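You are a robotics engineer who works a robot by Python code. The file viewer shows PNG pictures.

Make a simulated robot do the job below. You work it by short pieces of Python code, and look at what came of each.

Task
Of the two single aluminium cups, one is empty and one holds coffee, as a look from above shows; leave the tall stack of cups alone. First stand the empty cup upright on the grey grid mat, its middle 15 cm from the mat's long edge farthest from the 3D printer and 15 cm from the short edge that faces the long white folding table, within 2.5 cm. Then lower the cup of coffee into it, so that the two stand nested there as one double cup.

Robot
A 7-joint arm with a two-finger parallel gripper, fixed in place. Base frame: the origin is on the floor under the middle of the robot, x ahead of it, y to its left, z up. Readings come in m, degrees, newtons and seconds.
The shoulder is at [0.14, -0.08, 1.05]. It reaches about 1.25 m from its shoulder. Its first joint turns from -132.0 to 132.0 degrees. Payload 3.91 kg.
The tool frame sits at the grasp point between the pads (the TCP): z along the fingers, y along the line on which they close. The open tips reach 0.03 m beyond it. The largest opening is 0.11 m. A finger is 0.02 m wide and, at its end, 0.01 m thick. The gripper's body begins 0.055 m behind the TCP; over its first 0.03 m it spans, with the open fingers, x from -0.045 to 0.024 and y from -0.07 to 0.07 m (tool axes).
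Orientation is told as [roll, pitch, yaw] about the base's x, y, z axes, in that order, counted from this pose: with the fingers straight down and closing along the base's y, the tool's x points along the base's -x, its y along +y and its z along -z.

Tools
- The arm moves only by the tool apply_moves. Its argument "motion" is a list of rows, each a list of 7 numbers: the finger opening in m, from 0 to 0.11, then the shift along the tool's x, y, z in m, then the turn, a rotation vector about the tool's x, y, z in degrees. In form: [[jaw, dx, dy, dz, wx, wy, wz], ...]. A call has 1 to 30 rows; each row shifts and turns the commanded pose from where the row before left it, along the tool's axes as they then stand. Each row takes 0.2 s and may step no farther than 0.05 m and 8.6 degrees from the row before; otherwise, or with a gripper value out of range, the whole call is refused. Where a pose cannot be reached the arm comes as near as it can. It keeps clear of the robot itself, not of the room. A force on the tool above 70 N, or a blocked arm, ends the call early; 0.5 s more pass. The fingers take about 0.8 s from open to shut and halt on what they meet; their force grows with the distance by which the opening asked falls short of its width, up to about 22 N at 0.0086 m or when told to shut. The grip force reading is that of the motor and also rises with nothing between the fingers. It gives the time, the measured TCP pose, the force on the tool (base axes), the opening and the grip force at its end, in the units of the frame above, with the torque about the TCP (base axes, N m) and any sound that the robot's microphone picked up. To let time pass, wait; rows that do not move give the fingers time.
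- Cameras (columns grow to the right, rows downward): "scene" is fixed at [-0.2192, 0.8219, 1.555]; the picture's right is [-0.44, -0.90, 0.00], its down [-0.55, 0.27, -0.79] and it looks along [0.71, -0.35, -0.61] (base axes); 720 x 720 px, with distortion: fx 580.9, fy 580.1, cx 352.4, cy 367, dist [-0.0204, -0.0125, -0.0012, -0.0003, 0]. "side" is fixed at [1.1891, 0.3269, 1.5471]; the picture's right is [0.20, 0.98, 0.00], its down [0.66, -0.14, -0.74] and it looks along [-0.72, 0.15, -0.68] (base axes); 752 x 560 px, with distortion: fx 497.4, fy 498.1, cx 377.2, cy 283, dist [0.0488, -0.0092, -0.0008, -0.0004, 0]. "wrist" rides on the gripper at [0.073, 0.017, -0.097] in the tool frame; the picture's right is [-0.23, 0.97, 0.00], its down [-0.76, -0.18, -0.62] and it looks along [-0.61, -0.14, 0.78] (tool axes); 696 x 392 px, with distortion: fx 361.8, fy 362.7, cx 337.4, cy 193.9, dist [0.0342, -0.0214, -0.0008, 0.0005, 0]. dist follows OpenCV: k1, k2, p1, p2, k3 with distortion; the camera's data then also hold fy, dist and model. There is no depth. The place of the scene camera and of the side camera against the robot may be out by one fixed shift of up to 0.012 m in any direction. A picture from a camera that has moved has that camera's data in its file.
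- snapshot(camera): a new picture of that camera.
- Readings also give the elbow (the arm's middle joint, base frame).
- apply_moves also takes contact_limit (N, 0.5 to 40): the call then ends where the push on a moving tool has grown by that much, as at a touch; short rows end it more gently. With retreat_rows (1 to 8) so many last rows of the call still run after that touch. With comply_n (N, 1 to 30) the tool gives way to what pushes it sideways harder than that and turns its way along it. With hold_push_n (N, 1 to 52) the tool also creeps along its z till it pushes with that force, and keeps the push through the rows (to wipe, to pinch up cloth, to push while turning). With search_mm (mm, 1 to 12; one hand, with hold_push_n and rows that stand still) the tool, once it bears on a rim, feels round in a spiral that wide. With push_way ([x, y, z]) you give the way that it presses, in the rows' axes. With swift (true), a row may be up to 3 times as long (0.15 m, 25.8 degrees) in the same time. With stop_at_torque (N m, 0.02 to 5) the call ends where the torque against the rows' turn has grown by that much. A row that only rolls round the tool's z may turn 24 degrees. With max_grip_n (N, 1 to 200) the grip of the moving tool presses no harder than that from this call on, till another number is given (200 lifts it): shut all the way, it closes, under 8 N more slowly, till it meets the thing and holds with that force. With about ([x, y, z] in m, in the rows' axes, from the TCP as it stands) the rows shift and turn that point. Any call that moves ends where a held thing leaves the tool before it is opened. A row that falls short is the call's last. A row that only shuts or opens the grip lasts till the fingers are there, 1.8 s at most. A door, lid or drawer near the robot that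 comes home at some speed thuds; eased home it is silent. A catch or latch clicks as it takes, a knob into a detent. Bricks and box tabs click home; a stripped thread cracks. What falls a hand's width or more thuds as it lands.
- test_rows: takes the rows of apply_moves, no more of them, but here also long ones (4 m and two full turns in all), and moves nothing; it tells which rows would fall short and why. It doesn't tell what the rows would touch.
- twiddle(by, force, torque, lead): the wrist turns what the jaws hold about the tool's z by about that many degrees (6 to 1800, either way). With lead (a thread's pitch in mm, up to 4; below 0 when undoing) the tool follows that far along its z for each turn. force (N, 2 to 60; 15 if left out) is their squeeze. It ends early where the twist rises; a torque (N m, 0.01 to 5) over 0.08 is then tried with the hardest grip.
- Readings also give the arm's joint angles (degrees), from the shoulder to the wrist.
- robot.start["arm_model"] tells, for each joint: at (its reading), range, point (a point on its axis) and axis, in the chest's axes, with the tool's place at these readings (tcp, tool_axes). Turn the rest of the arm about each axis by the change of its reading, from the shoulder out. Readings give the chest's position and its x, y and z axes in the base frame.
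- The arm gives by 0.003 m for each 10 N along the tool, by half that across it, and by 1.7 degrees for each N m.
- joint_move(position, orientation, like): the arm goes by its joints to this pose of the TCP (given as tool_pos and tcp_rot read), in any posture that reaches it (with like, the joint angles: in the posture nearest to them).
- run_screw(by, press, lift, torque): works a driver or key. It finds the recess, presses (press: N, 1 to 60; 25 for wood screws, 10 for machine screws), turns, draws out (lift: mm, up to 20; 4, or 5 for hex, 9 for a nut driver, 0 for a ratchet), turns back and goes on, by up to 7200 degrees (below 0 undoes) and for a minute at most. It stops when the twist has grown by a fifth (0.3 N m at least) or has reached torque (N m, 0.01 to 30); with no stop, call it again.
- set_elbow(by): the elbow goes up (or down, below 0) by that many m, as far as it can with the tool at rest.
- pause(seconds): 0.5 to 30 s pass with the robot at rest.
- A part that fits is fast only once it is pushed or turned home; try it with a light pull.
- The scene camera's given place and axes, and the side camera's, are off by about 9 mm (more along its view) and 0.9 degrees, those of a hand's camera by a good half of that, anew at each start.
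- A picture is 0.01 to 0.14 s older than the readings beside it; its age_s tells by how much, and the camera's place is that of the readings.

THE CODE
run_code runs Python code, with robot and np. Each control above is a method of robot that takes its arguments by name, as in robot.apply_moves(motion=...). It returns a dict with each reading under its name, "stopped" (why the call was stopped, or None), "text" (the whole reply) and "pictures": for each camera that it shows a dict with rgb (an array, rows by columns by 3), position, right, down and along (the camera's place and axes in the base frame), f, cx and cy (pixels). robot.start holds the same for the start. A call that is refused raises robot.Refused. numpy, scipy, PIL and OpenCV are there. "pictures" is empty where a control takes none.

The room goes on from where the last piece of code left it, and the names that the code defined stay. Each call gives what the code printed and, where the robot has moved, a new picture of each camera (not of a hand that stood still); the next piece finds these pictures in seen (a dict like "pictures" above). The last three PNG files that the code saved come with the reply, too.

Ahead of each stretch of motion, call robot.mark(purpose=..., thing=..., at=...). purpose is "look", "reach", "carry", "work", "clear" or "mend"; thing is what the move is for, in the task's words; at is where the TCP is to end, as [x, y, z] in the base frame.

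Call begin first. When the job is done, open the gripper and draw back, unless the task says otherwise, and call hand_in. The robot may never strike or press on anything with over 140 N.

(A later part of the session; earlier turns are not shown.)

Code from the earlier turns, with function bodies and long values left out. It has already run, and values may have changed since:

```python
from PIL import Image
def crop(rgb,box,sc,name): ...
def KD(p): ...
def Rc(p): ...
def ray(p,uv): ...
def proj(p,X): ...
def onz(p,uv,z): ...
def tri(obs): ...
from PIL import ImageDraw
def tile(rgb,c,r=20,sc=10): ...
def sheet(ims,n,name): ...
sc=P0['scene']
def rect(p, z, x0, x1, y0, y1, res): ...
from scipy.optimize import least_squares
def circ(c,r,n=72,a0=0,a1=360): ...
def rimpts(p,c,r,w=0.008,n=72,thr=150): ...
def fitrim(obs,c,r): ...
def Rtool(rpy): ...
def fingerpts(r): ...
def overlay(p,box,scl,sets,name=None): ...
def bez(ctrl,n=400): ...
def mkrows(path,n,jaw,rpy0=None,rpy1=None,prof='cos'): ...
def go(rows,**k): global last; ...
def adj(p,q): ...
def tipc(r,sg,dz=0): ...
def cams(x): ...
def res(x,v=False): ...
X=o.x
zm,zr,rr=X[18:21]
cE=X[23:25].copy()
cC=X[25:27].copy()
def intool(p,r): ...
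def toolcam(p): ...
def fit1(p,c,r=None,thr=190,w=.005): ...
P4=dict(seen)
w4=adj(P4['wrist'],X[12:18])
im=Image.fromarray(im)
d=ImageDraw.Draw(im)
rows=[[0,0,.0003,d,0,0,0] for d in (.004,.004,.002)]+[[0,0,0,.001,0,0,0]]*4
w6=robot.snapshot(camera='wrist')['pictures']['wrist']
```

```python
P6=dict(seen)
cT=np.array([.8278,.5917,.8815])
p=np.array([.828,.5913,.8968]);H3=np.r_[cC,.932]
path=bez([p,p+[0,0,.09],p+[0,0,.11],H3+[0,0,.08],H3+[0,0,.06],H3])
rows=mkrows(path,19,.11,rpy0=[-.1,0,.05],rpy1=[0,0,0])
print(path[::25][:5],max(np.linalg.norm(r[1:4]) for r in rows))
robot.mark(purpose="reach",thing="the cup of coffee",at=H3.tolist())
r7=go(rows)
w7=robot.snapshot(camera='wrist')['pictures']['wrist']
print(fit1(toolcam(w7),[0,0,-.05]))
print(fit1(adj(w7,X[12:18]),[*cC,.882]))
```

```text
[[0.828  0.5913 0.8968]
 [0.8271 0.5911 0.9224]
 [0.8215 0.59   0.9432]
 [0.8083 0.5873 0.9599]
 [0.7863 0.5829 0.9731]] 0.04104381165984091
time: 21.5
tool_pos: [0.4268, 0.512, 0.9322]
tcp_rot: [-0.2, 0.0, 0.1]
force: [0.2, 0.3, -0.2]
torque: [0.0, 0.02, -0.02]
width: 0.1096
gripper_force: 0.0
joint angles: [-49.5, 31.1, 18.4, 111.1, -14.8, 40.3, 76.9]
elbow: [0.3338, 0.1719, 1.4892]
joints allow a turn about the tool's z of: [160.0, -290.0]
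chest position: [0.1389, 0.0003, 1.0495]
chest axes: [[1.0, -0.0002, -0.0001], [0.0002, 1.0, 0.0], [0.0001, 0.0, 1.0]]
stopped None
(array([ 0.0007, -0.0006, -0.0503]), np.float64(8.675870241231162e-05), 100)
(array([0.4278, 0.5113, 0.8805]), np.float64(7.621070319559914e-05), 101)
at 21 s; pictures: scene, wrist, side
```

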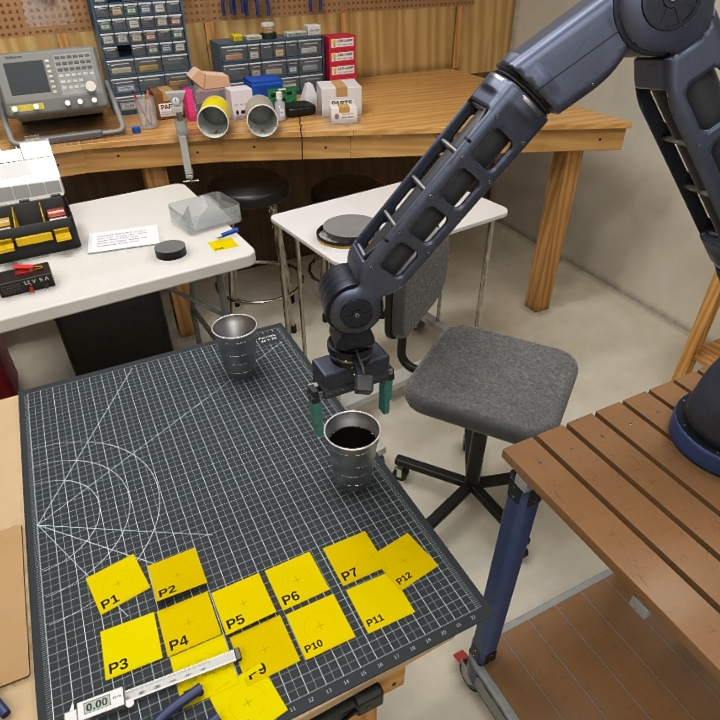

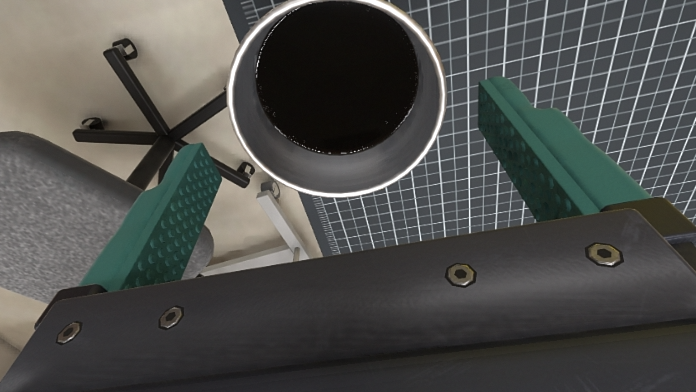

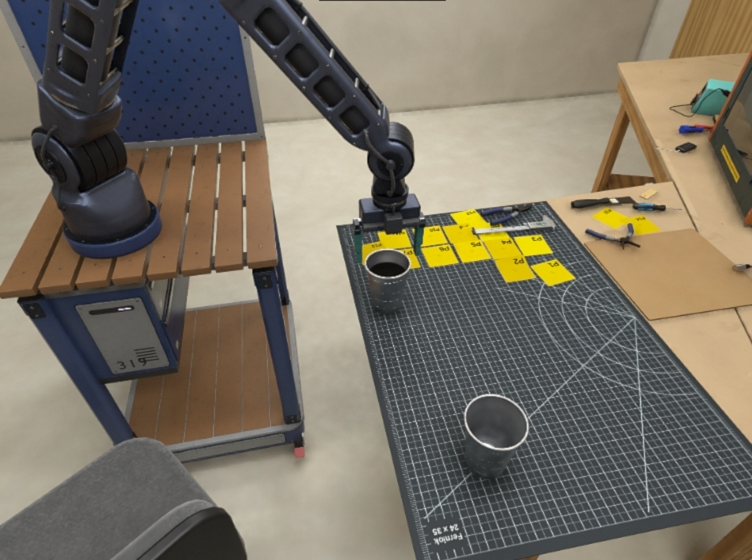

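```python
P7=dict(seen)
tc=toolcam(w7)
uv=np.array([(256,85),(262,110),(280,137),(310,151),(340,155),(375,146),(400,124),(414,100),(419,70),(412,42)])
for dz in (.025,.03,.035,.04,.045):
    Q=onz(tc,uv,-.0503-dz)[:,:2];o=least_squares(lambda q:np.linalg.norm(Q-q[:2],axis=1)-q[2],[0,0,.04]);print(dz,o.x)
scA=adj(sc,X[:6])
sets=[(circ([*cE,zr-h],r,60),c) for h,r,c in ((0,.0469,'red'),(.012,.0445,'lime'),(.045,.040,'cyan'),(.072,.036,'lime'),(.1,.032,'cyan'),(.121,.028,'red'))]
a=overlay(scA,(365,475,455,590),8,sets);b=overlay(scA,(365,475,455,590),8,[]);sheet([a,b],2,'c1.png')
```

```text
0.025 [-0.0019 -0.0003  0.0406]
0.03 [ 0.0001 -0.0008  0.0417]
0.035 [ 0.0021 -0.0013  0.0429]
0.04 [ 0.0041 -0.0018  0.0441]
0.045 [ 0.0061 -0.0023  0.0452]
at 21 s; pictures: c1.png
```

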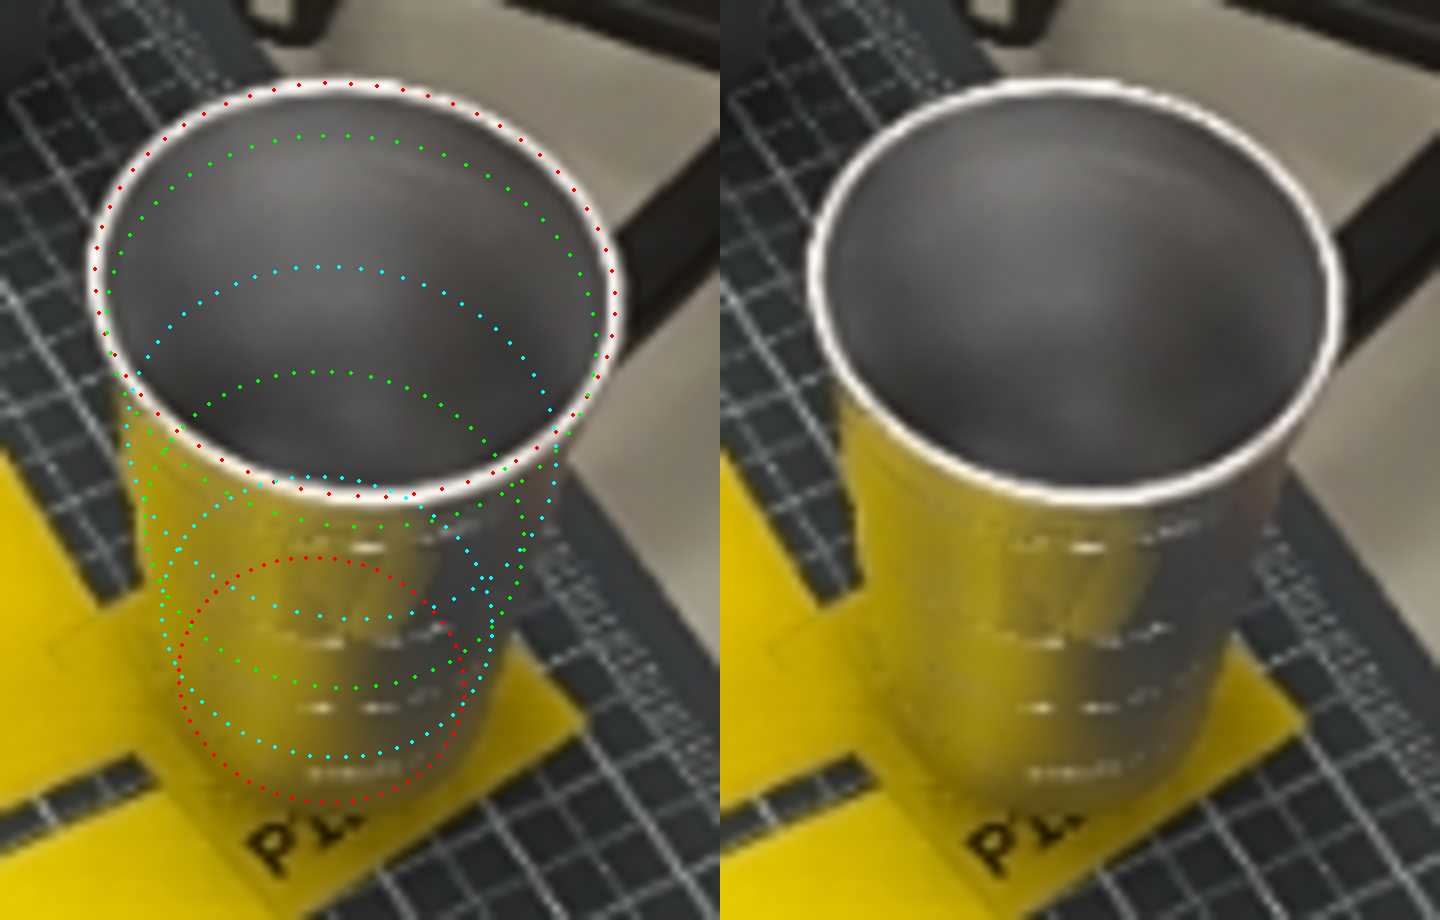

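```python
p=np.array([.4272,.5115,.932]);G2=p+[.0007,-.0006,-.0283]
robot.mark(purpose="reach",thing="the cup of coffee",at=G2.tolist())
rows=mkrows(bez([p,G2]),5,.11,rpy0=[-.1,0,.05],rpy1=[0,0,0.05])+[[.11,0,0,0,0,0,0],[0,0,0,0,0,0,0],[0,0,0,0,0,0,0]]
r8=go(rows,max_grip_n=16)
w8=robot.snapshot(camera='wrist')['pictures']['wrist']
print(fit1(toolcam(w8),[0,0,-.022]))
```

```text
time: 24.3
tool_pos: [0.4284, 0.5101, 0.9049]
tcp_rot: [0.3, -0.2, -0.1]
force: [-1.2, -0.3, 0.7]
mean force: [-0.08, 0.05, 0.49]
torque: [-0.01, 0.0, -0.03]
width: 0.0897
gripper_force: 12.1
joint angles: [-50.2, 33.1, 17.3, 111.8, -15.8, 37.1, 77.6]
elbow: [0.3393, 0.1787, 1.4786]
joints allow a turn about the tool's z of: [160.0, -290.0]
chest position: [0.1388, 0.0003, 1.0495]
chest axes: [[1.0, -0.0002, 0.0], [0.0002, 1.0, 0.0], [0.0, 0.0, 1.0]]
stopped None
(array([ 0.0003, -0.0004, -0.0238]), np.float64(0.0003211667754448172), 106)
at 24 s; pictures: scene, wrist, side
```

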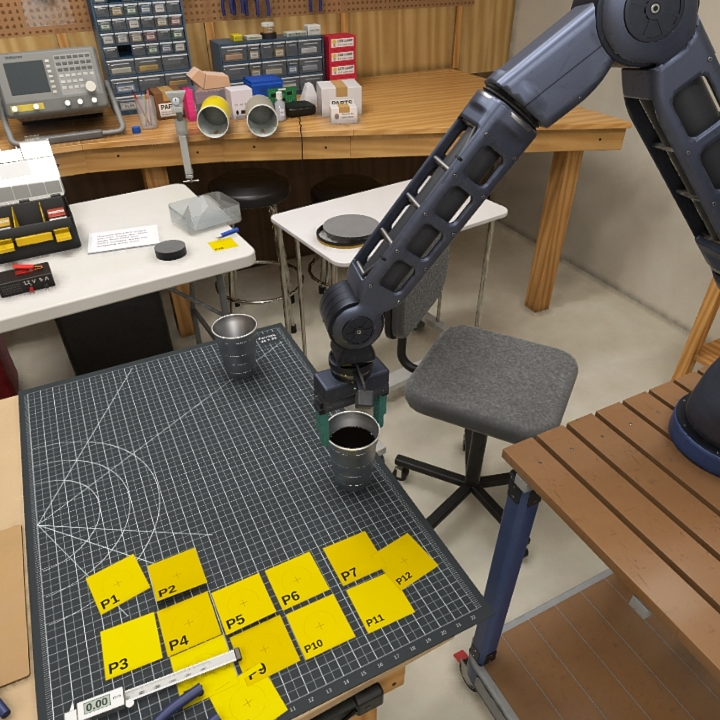

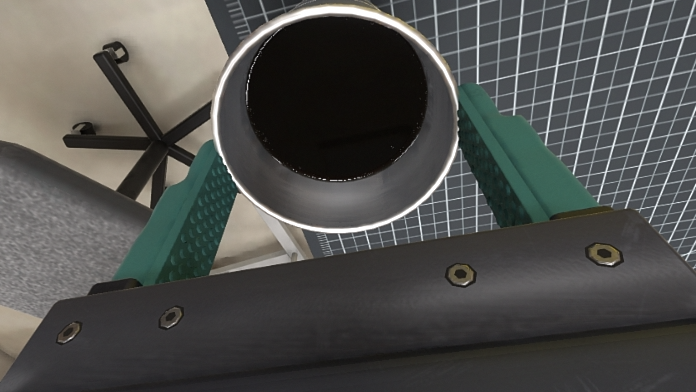

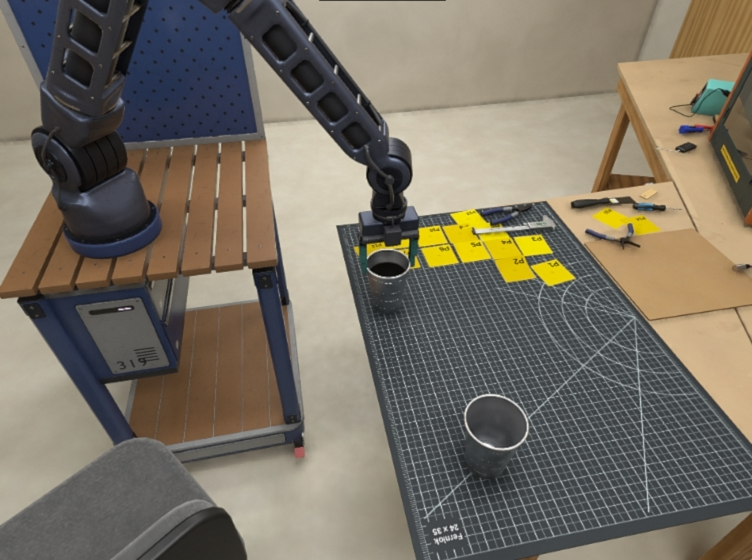

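```python
robot.mark(purpose="carry",thing="the cup of coffee",at=[.428,.511,.916])
r9=go([[0,0,0,-d,0,0,0] for d in (.001,.003,.004,.004)])
w9=robot.snapshot(camera='wrist')['pictures']['wrist']
def fit2(p,c,thr=190):
    uv=rimpts(p,c,rr,w=.005,thr=thr,n=120)
    Q=onz(p,uv,c[2]);uv=uv[abs(Q[:,0]-c[0])>.016]
    o=least_squares(lambda q:np.linalg.norm(onz(p,uv,q[2])[:,:2]-q[:2],axis=1)-rr,c,loss='soft_l1',f_scale=.0003)
    return o.x,np.median(abs(o.fun)),len(uv)
for w in (w8,w9):print(fit2(toolcam(w),[0,0,-.022]))
```

```text
time: 25.6
tool_pos: [0.4276, 0.5103, 0.9155]
tcp_rot: [0.3, -0.2, -0.1]
force: [0.9, 0.1, -2.8]
torque: [-0.01, 0.0, 0.01]
width: 0.0898
gripper_force: 12.6
joint angles: [-50.0, 32.2, 17.7, 111.6, -15.3, 38.1, 77.2]
elbow: [0.3372, 0.1778, 1.4864]
joints allow a turn about the tool's z of: [160.0, -290.0]
chest position: [0.1389, 0.0004, 1.0495]
chest axes: [[1.0, -0.0002, -0.0001], [0.0002, 1.0, -0.0001], [0.0001, 0.0001, 1.0]]
stopped None
(array([ 0.    , -0.0005, -0.0234]), np.float64(0.00032981817714519343), 84)
(array([ 0.0001, -0.0005, -0.0234]), np.float64(0.00028895614855299623), 84)
at 26 s; pictures: scene, wrist, side
```

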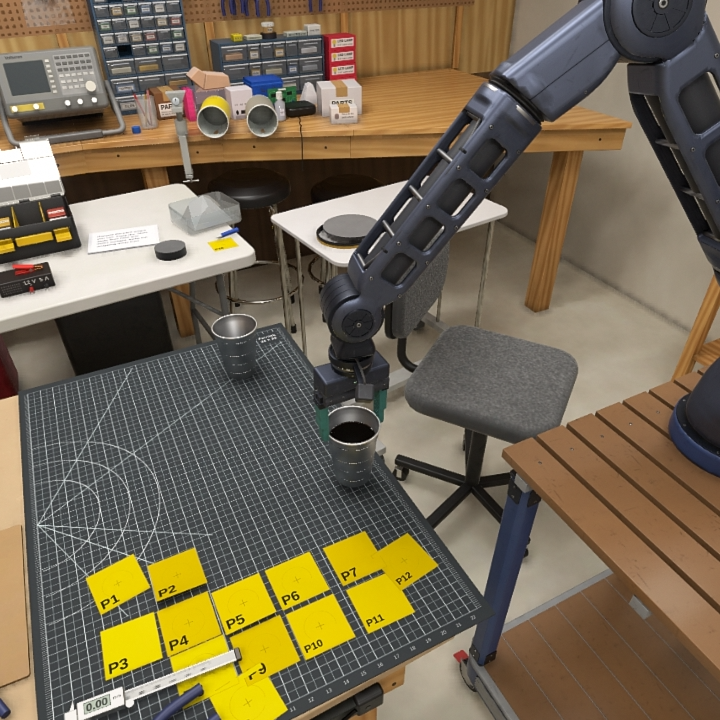

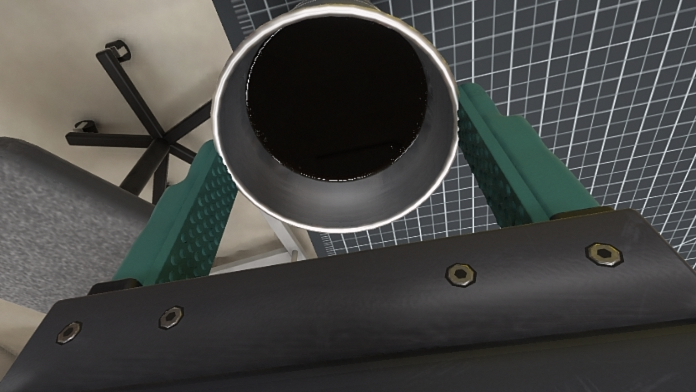

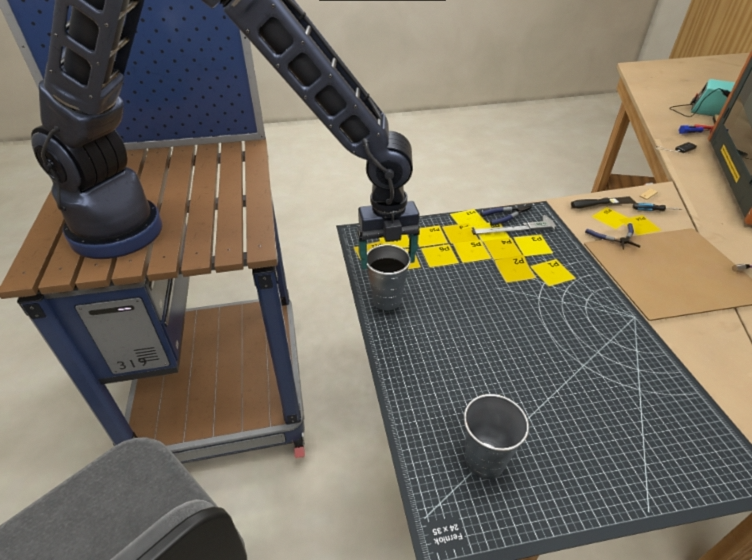

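```python
p=np.array([.428,.5105,.9153]);H4=np.array([.8278,.592,1.040])
path=bez([p,p+[0,0,.10],[.56,.538,1.09],H4+[0,0,.055],H4+[0,0,.03],H4])
d=np.linalg.norm(path[:,:2]-cT[:2],axis=1);m=(d<.10)&(d>.012)
print('least gap',(path[m,2]-.1435-.883).min())
rows=mkrows(path,30,0,rpy0=[.2,-.15,-.05],rpy1=[.2,-.15,-.05],prof='cos')
print(max(np.linalg.norm(r[1:4]) for r in rows), np.linalg.norm(np.diff(np.array(rows)[:,1:4],axis=0),axis=1).max()/.04)
assert (path[m,2]-.1435-.883).min()>.025
robot.mark(purpose="carry",thing="the cup of coffee",at=H4.tolist())
r10=go(rows)
w10=robot.snapshot(camera='wrist')['pictures']['wrist']
print(fit2(toolcam(w10),[0,0,-.022]));print(fit2(adj(w10,X[12:18]),np.array(r10['tool_pos'])-[0,0,.0225]))
```

```text
least gap 0.03714381620079665
0.02576503575630604 0.12457012613924802
time: 31.9
tool_pos: [0.8281, 0.5919, 1.0399]
tcp_rot: [0.3, -0.3, -0.1]
force: [-0.4, -0.2, -3.9]
torque: [0.02, 0.01, 0.02]
width: 0.0898
gripper_force: 12.7
joint angles: [-37.1, 55.2, 17.5, 50.4, -14.8, 75.7, 51.0]
elbow: [0.5065, 0.2118, 1.3231]
joints allow a turn about the tool's z of: [130.0, -240.0]
chest position: [0.1389, 0.0004, 1.0495]
chest axes: [[1.0, -0.0002, -0.0001], [0.0002, 1.0, -0.0001], [0.0001, 0.0001, 1.0]]
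stopped None
(array([ 0.0002, -0.0004, -0.0235]), np.float64(0.00023433755355187907), 83)
(array([0.8274, 0.5908, 1.0165]), np.float64(0.00028935904697217213), 86)
at 32 s; pictures: scene, wrist, side
```

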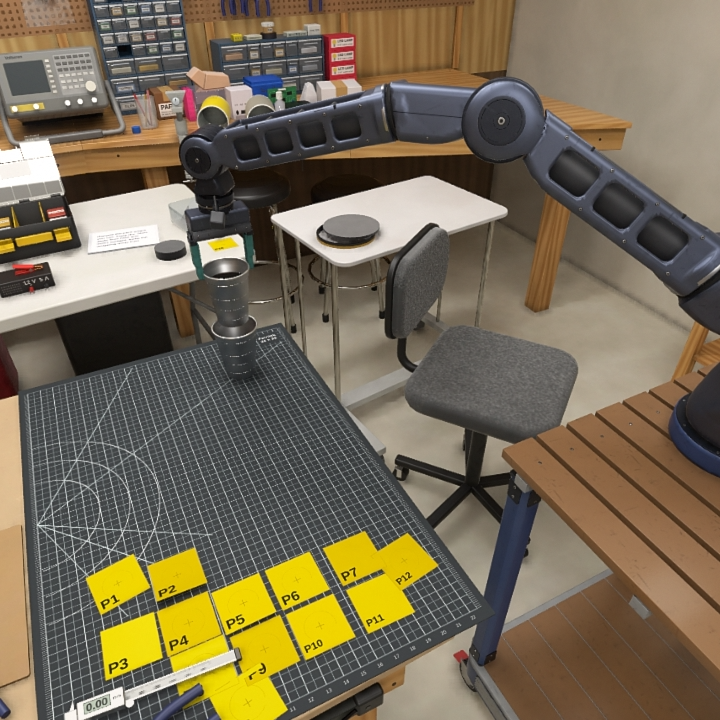

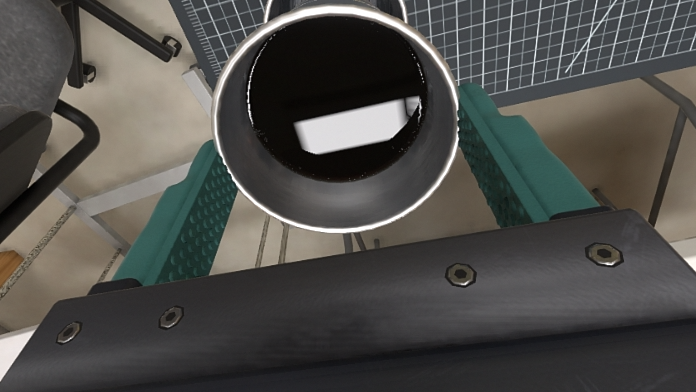

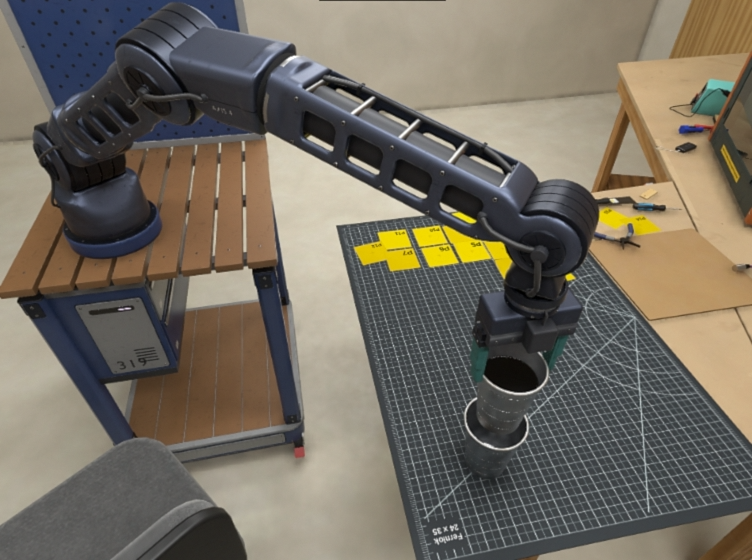

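```python
P10=dict(seen)
cU=np.array([.8277,.5913,1.0172])
sets=[(circ(cU,rr,50),'red'),(circ(cU-[0,0,.121],.029,50),'cyan'),(circ(cT,rr,50),'lime')]
a=overlay(adj(P10['scene'],X[:6]),(185,240,285,390),7,sets);b=overlay(adj(P10['side'],X[6:12]),(455,335,555,485),7,sets);sheet([a,b],2,'c1.png')
overlay(adj(w10,X[12:18]),(200,0,480,120),5,sets,'c2.png')
```

```text
at 32 s; pictures: c1.png, c2.png
```

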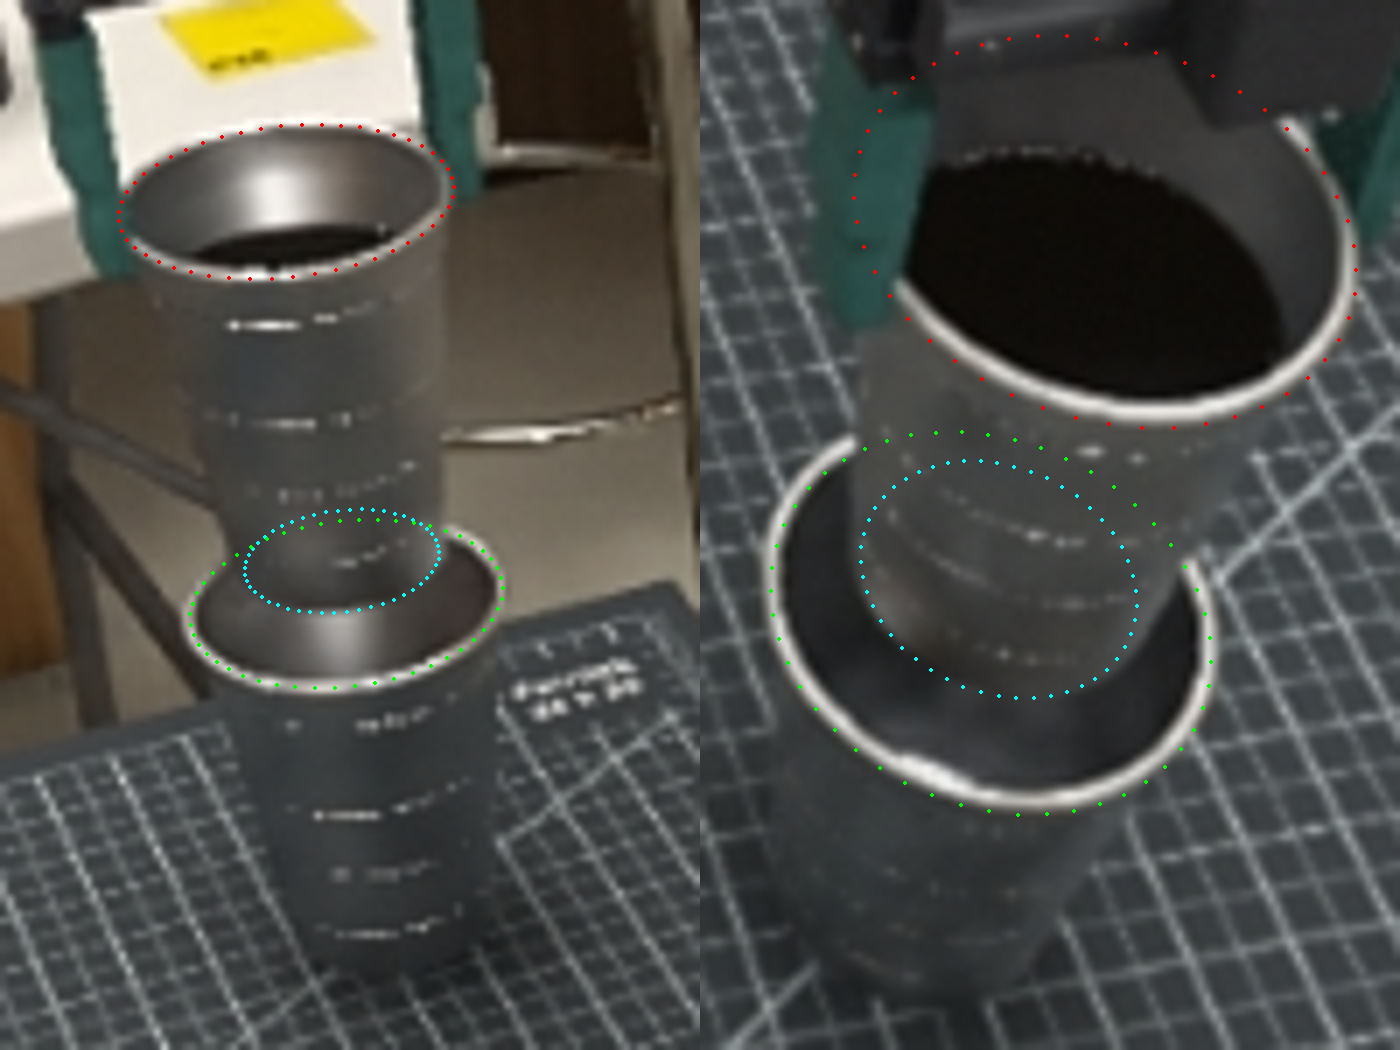

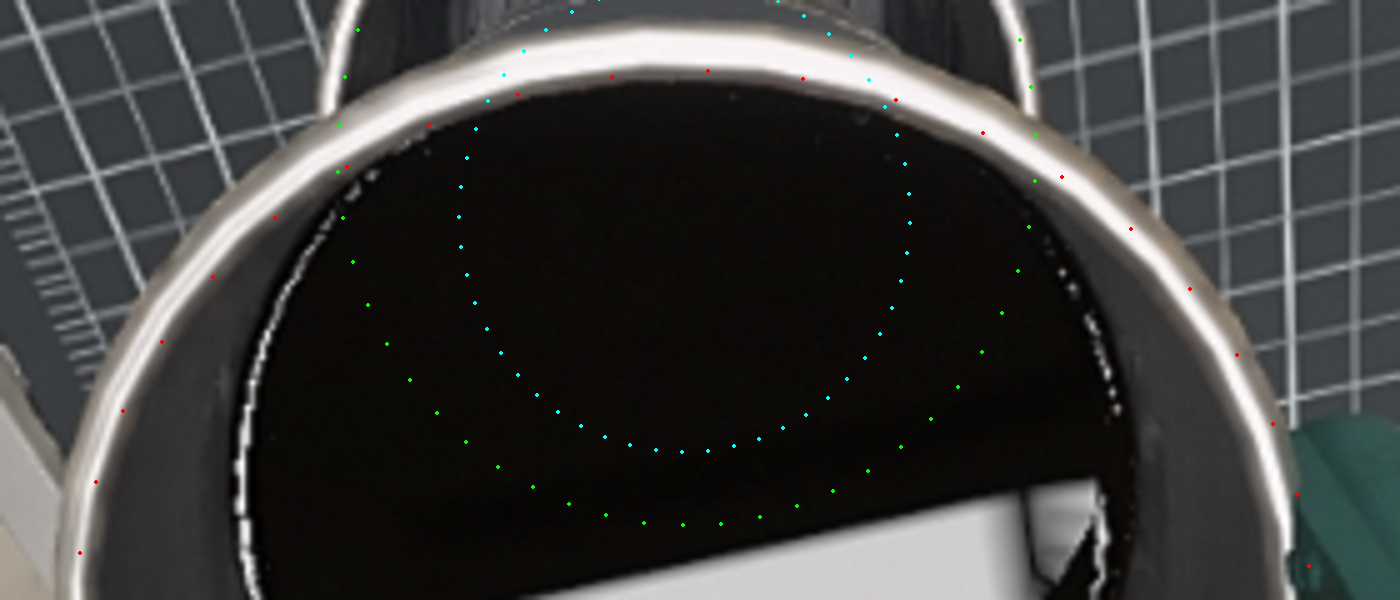

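```python
p=np.array([.828,.592,1.040]);q=p+[0,0,-.100]
robot.mark(purpose="carry",thing="the cup of coffee",at=[.828,.592,.913])
RP=[.25,-.2,-.1]
r11=go(mkrows(bez([p,q]),10,0,rpy0=RP))
if r11['stopped'] is None and r11['force'][2]<-1.5:
    dn=Rtool(RP).T@[0,0,-1.]
    r12=go([[0,*map(float,dn*d),0,0,0] for d in [.003]*4+[.002]*3+[.001]*13],contact_limit=3.5)
    w12=robot.snapshot(camera='wrist')['pictures']['wrist']
    print(fit2(toolcam(w12),[0,0,-.022]));print(fit2(adj(w12,X[12:18]),np.array(r12['tool_pos'])-[0,0,.0225]))
```

```text
time: 34.3
tool_pos: [0.8293, 0.5912, 0.9404]
tcp_rot: [0.3, -0.2, -0.1]
force: [0.0, 0.9, -4.7]
torque: [0.04, 0.02, -0.01]
width: 0.0898
gripper_force: 12.6
joint angles: [-37.1, 59.0, 16.3, 54.9, -15.0, 67.6, 51.5]
elbow: [0.5209, 0.2247, 1.2905]
joints allow a turn about the tool's z of: [140.0, -240.0]
chest position: [0.139, 0.0004, 1.0495]
chest axes: [[1.0, -0.0002, -0.0002], [0.0002, 1.0, -0.0001], [0.0002, 0.0001, 1.0]]
stopped None
time: 35.4
tool_pos: [0.8277, 0.5905, 0.9366]
tcp_rot: [0.3, -0.2, -0.1]
force: [-0.2, 0.5, -3.4]
torque: [-0.02, -0.03, -0.02]
width: 0.0898
gripper_force: 12.5
joint angles: [-37.1, 59.0, 16.2, 55.0, -15.0, 67.4, 51.5]
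elbow: [0.5209, 0.2247, 1.2905]
joints allow a turn about the tool's z of: [140.0, -240.0]
chest position: [0.139, 0.0004, 1.0495]
chest axes: [[1.0, -0.0002, -0.0002], [0.0002, 1.0, -0.0001], [0.0002, 0.0001, 1.0]]
stopped in row 3: the force on the tool changed by as much as was asked; the commanded pose now lies on the row's line, as far along as the tool got
stopped stopped in row 3: the force on the tool changed by as much as was asked; the commanded pose now lies on the row's line, as far along as the tool got
(array([ 0.0002, -0.0005, -0.0235]), np.float64(0.0002496110270810807), 84)
(array([0.8292, 0.5907, 0.9136]), np.float64(0.00025462351001829045), 80)
at 35 s; pictures: scene, wrist, side
```

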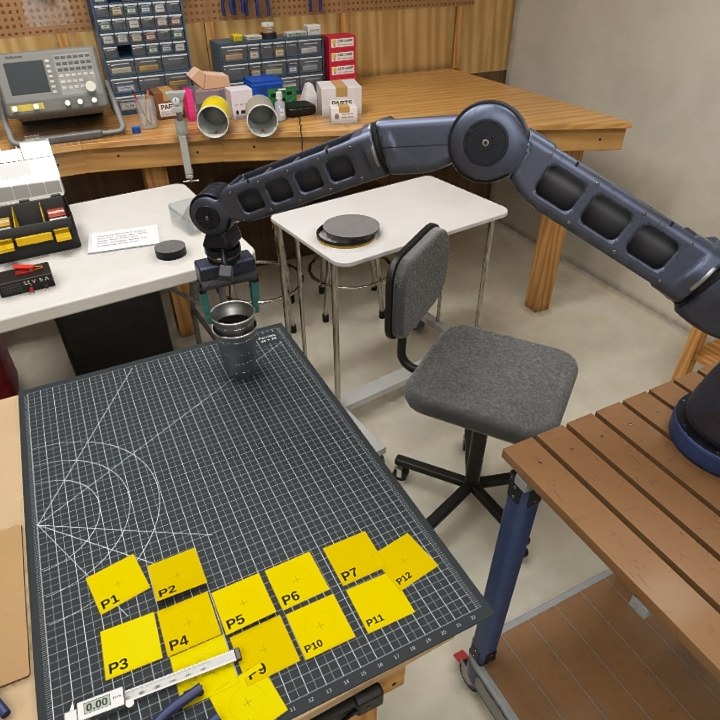

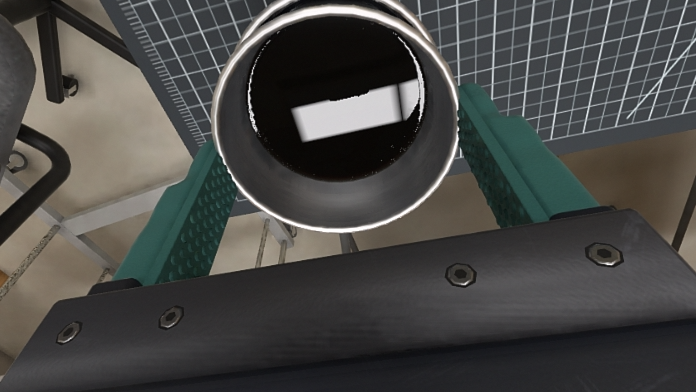

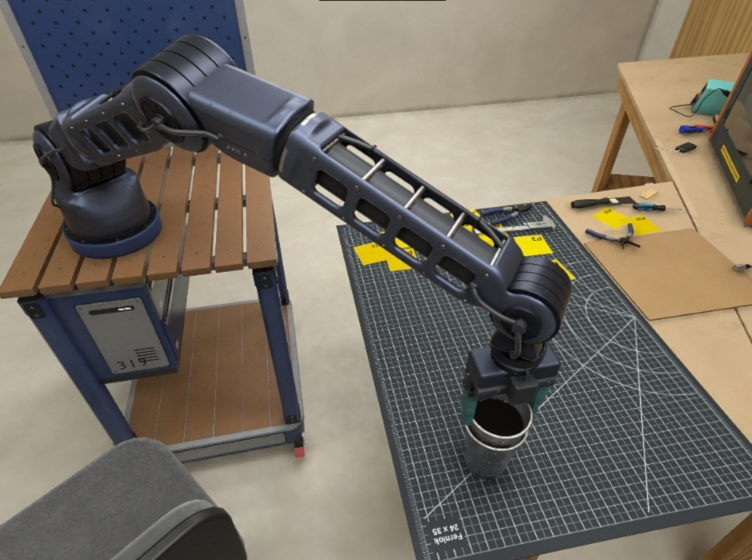

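```python
P12=dict(seen)
r=robot.pause(seconds=1.0);print(r['text'])
cU=np.array([.8283,.591,.9145])
sets=[(circ(cU,rr,50),'red'),(circ(cT,rr,50),'lime')]
a=overlay(adj(P12['scene'],X[:6]),(195,285,275,385),9,sets);b=overlay(adj(P12['side'],X[6:12]),(458,385,538,485),9,sets);sheet([a,b],2,'c1.png')
overlay(adj(w12,X[12:18]),(200,0,480,160),5,sets,'c2.png')
```

```text
time: 36.4
tool_pos: [0.8278, 0.5906, 0.9371]
tcp_rot: [0.3, -0.2, -0.1]
force: [0.0, 0.2, -4.1]
mean force: [-0.07, 0.15, -4.19]
torque: [0.01, 0.02, 0.04]
width: 0.0898
gripper_force: 12.4
joint angles: [-37.1, 59.0, 16.2, 55.0, -15.0, 67.4, 51.5]
elbow: [0.5209, 0.2247, 1.2905]
chest position: [0.139, 0.0004, 1.0495]
chest axes: [[1.0, -0.0002, -0.0002], [0.0002, 1.0, -0.0001], [0.0002, 0.0001, 1.0]]
at 36 s; pictures: scene, wrist, side, c1.png, c2.png
```

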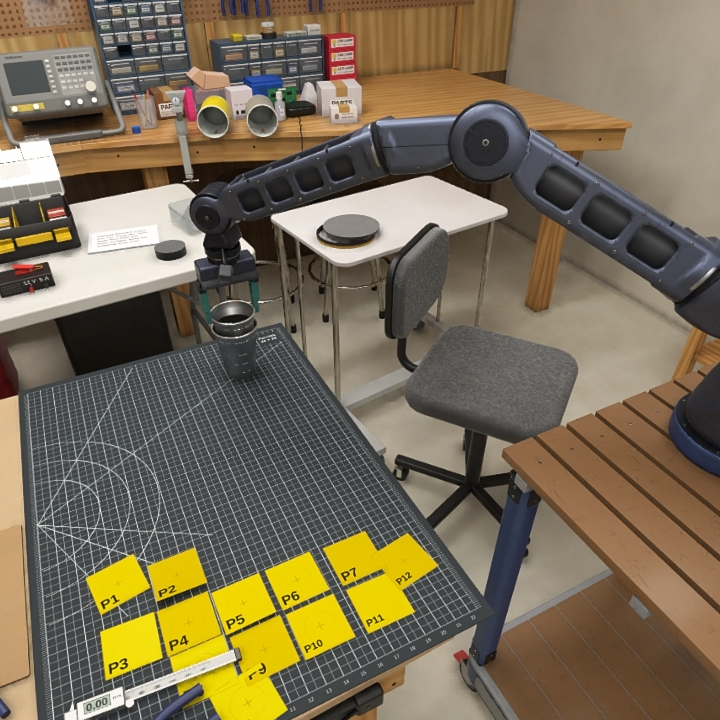

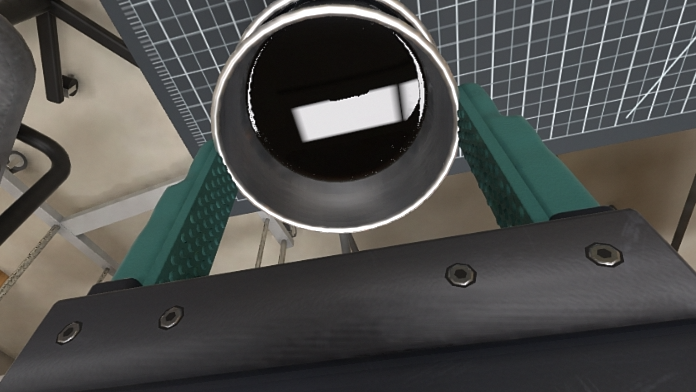

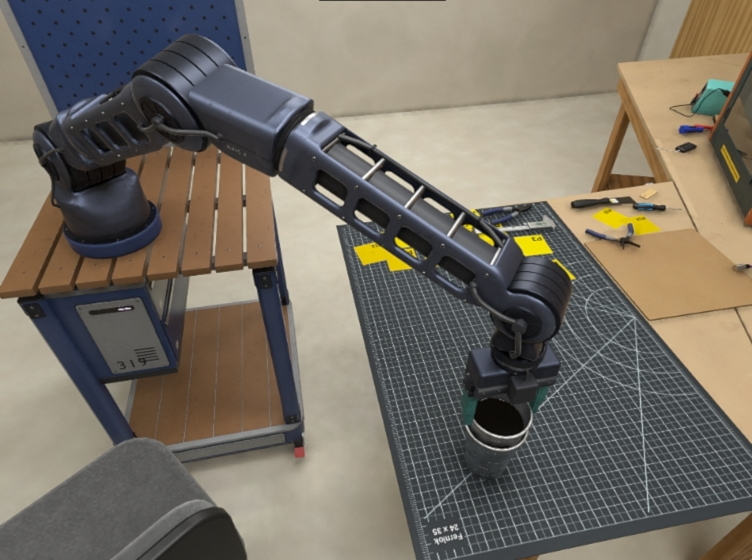

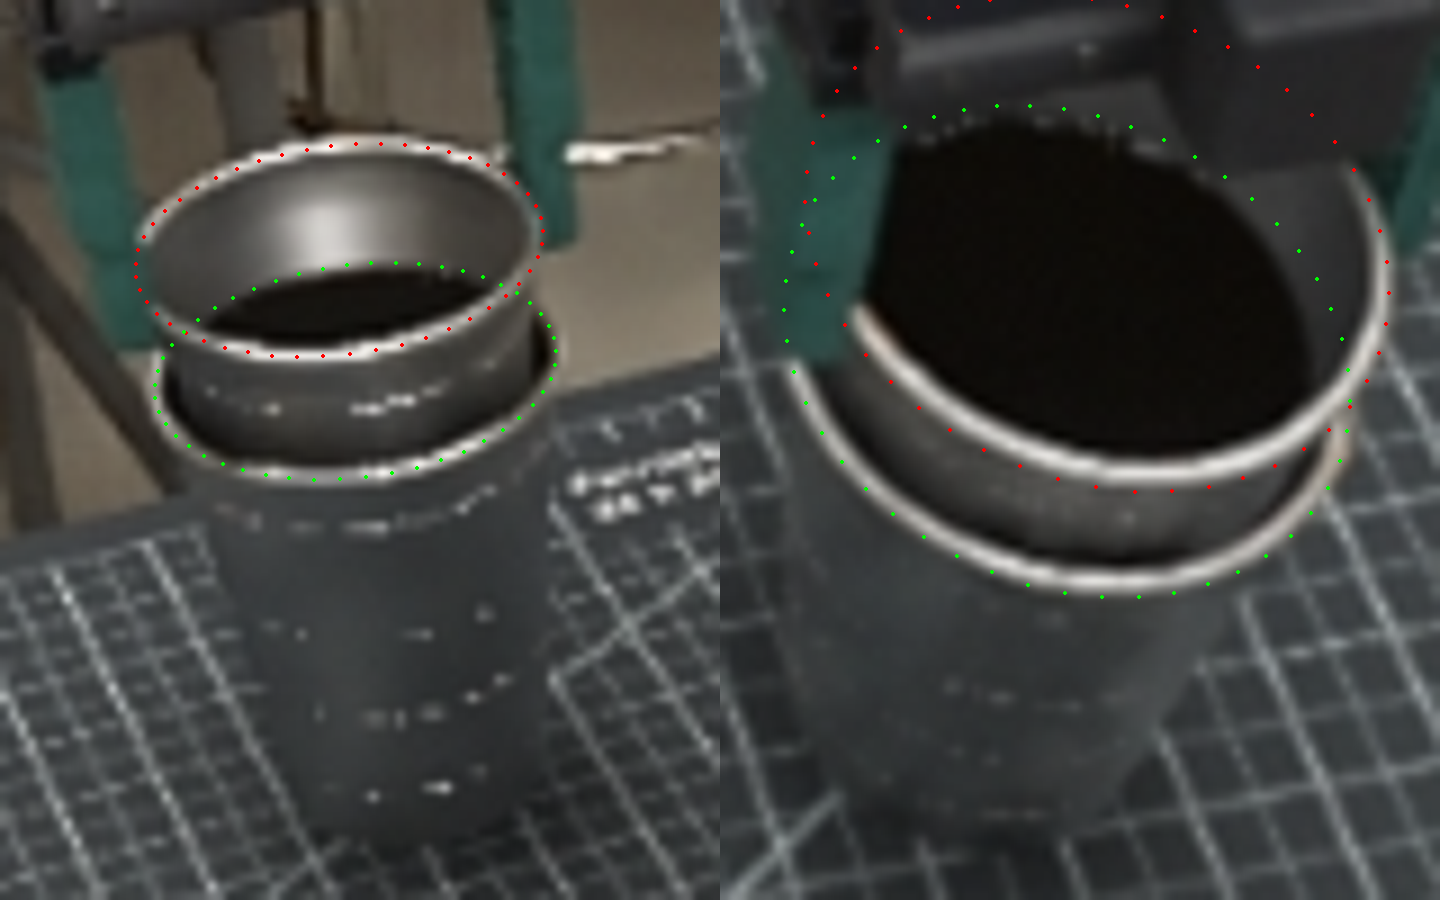

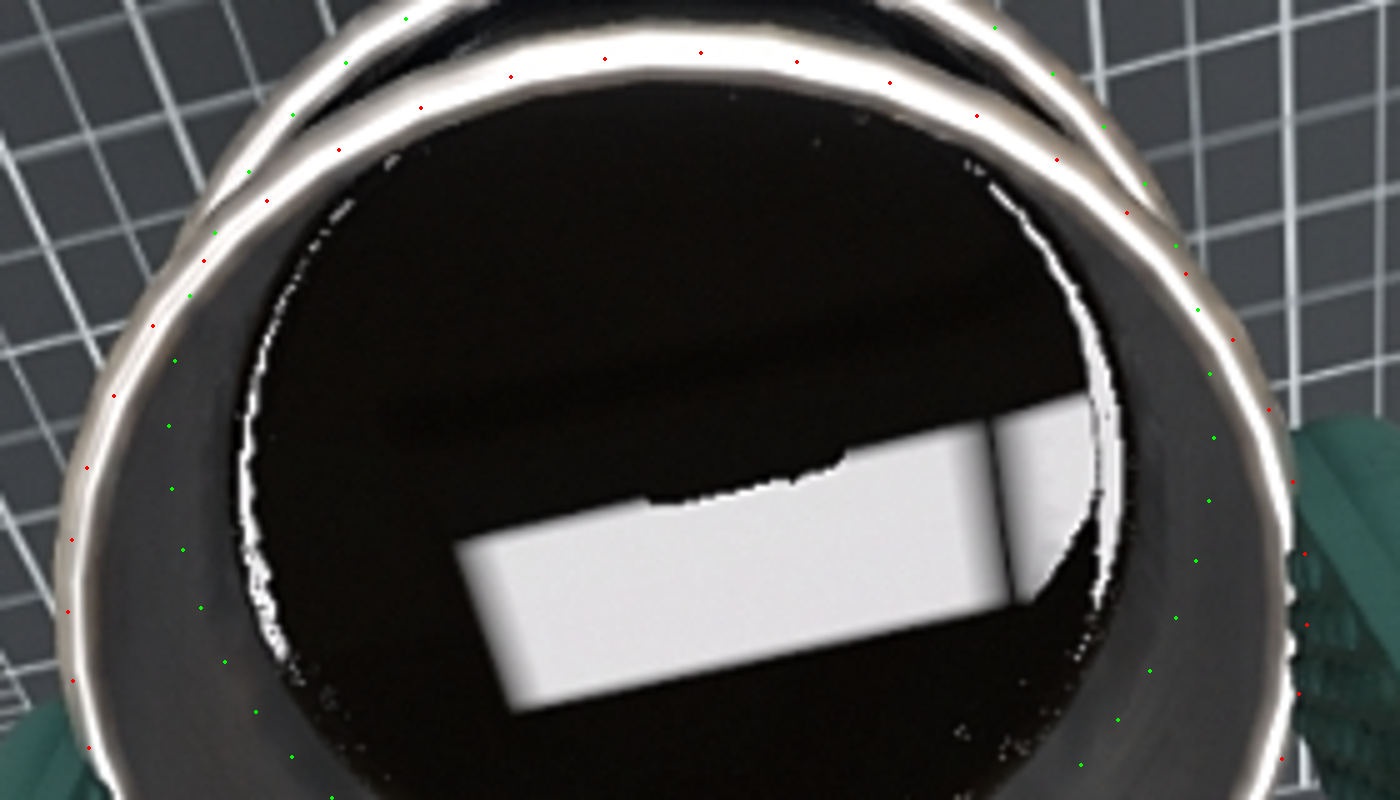

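```python
robot.mark(purpose="carry",thing="the cup of coffee",at=[.828,.591,.913])
r13=go([[0,*map(float,dn*d),0,0,0] for d in [.001,.0015]+[.002]*7+[.001]*12],contact_limit=6)
w13=robot.snapshot(camera='wrist')['pictures']['wrist']
print(fit2(toolcam(w13),[0,0,-.022]));print(fit2(adj(w13,X[12:18]),np.array(r13['tool_pos'])-[0,0,.0225]))
```

```text
time: 37.8
tool_pos: [0.8274, 0.5909, 0.9361]
tcp_rot: [0.2, -0.2, -0.1]
force: [-0.2, 0.5, -3.1]
torque: [-0.01, -0.02, 0.01]
width: 0.0896
gripper_force: 11.9
joint angles: [-37.2, 59.1, 16.1, 55.0, -15.0, 67.4, 51.5]
elbow: [0.5183, 0.2252, 1.2897]
joints allow a turn about the tool's z of: [140.0, -240.0]
chest position: [0.1389, 0.0003, 1.0495]
chest axes: [[1.0, -0.0002, -0.0001], [0.0002, 1.0, -0.0001], [0.0001, 0.0001, 1.0]]
stopped in row 4: the force on the tool changed by as much as was asked; the commanded pose now lies on the row's line, as far along as the tool got
stopped stopped in row 4: the force on the tool changed by as much as was asked; the commanded pose now lies on the row's line, as far along as the tool got
(array([ 0.0002, -0.0004, -0.0234]), np.float64(0.00024040506020989866), 83)
(array([0.8288, 0.591 , 0.9132]), np.float64(0.00021738470612768165), 80)
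at 38 s; pictures: scene, wrist, side
```

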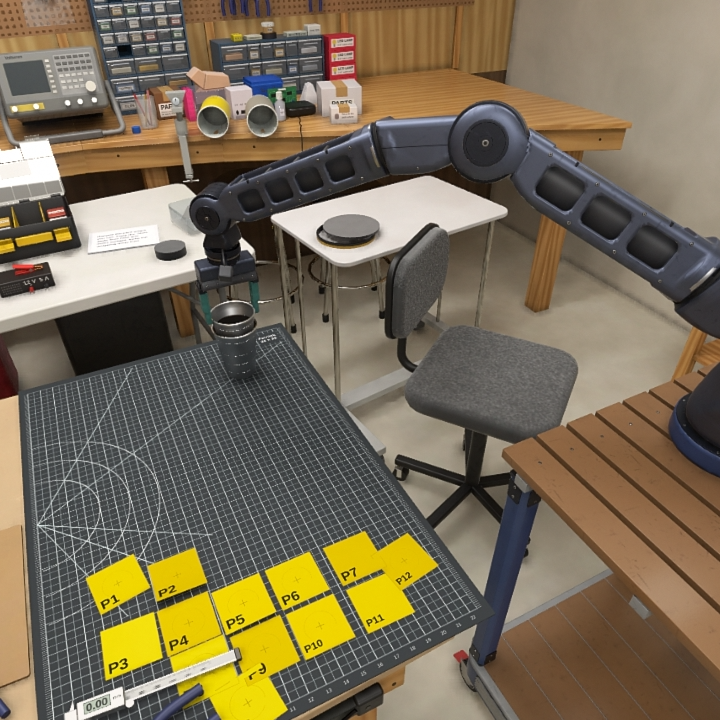

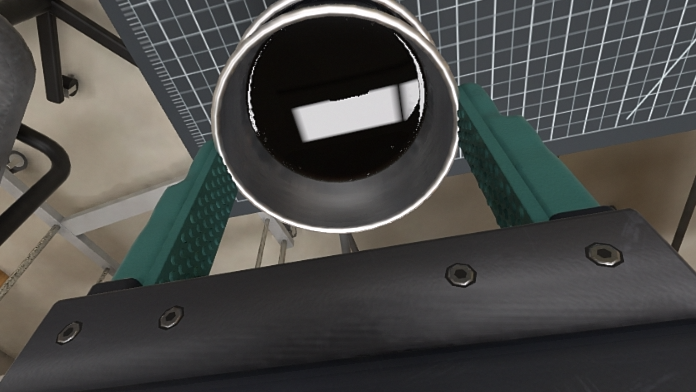

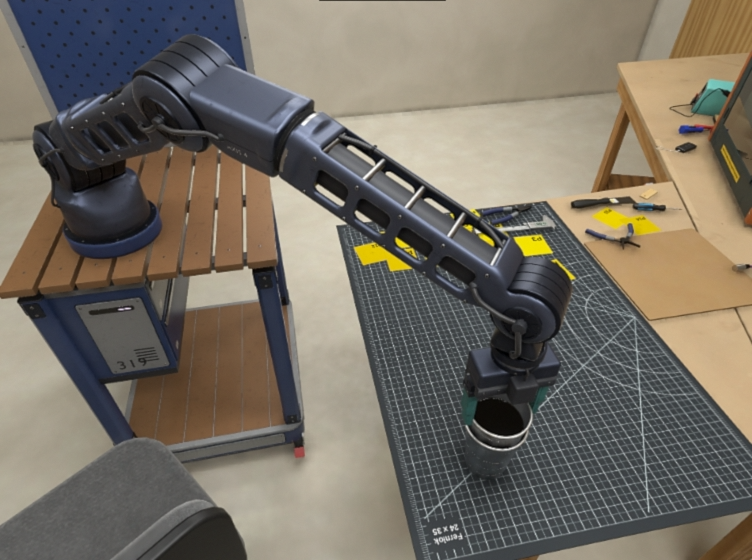

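```python
P13=dict(seen)
def fitxy(p,c,thr=140,w=.003,sel=None,n=180):
    uv=rimpts(p,c,rr,w=w,thr=thr,n=n)
    Q=onz(p,uv,c[2])[:,:2]
    if sel is not None: Q=Q[sel(Q-np.array(c[:2]))]
    o=least_squares(lambda q:np.linalg.norm(Q-q,axis=1)-rr,c[:2],loss='cauchy',f_scale=.0003)
    return o.x,round(float(np.median(abs(o.fun))),5),len(Q)
for nm,PP in (('P7',P7),('P10',P10),('P12',P12),('P13',P13)):
    print(nm,'low',fitxy(adj(PP['side'],X[6:12]),[.826,.592,.8815],sel=lambda d:d[:,0]>.005),fitxy(adj(PP['scene'],X[:6]),[.8285,.5917,.8815],thr=110,sel=lambda d:d[:,0]<-.005))
for nm,PP,z in (('P12',P12,.9143),('P13',P13,.9138)):
    print(nm,'up ',fitxy(adj(PP['side'],X[6:12]),[.826,.592,z],sel=lambda d:d[:,0]>.005),fitxy(adj(PP['scene'],X[:6]),[.8285,.5917,z],thr=110,sel=lambda d:d[:,0]<-.005))
a=Image.fromarray(w12['rgb']).crop((200,0,480,90)).resize((1400,450),Image.BICUBIC);b=Image.fromarray(w13['rgb']).crop((200,0,480,90)).resize((1400,450),Image.BICUBIC);sheet([a,b],1,'c1.png')
crop(w6['rgb'],(195,0,480,250),5,'c2.png')
```

```text
P7 low (array([0.8244, 0.5928]), 0.0001, 81) (array([0.8284, 0.5919]), 0.00014, 83)
P10 low (array([0.8245, 0.5928]), 0.00011, 81) (array([0.8281, 0.5918]), 0.00022, 83)
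P12 low (array([0.8253, 0.5921]), 0.00013, 76) (array([0.8287, 0.591 ]), 0.00041, 64)
P13 low (array([0.8255, 0.5925]), 0.0001, 74) (array([0.8286, 0.5914]), 0.00038, 60)
P12 up  (array([0.8248, 0.5918]), 0.00027, 76) (array([0.8296, 0.5912]), 0.00029, 64)
P13 up  (array([0.8244, 0.5923]), 0.00031, 74) (array([0.829 , 0.5917]), 0.00029, 66)
at 38 s; pictures: c1.png, c2.png
```

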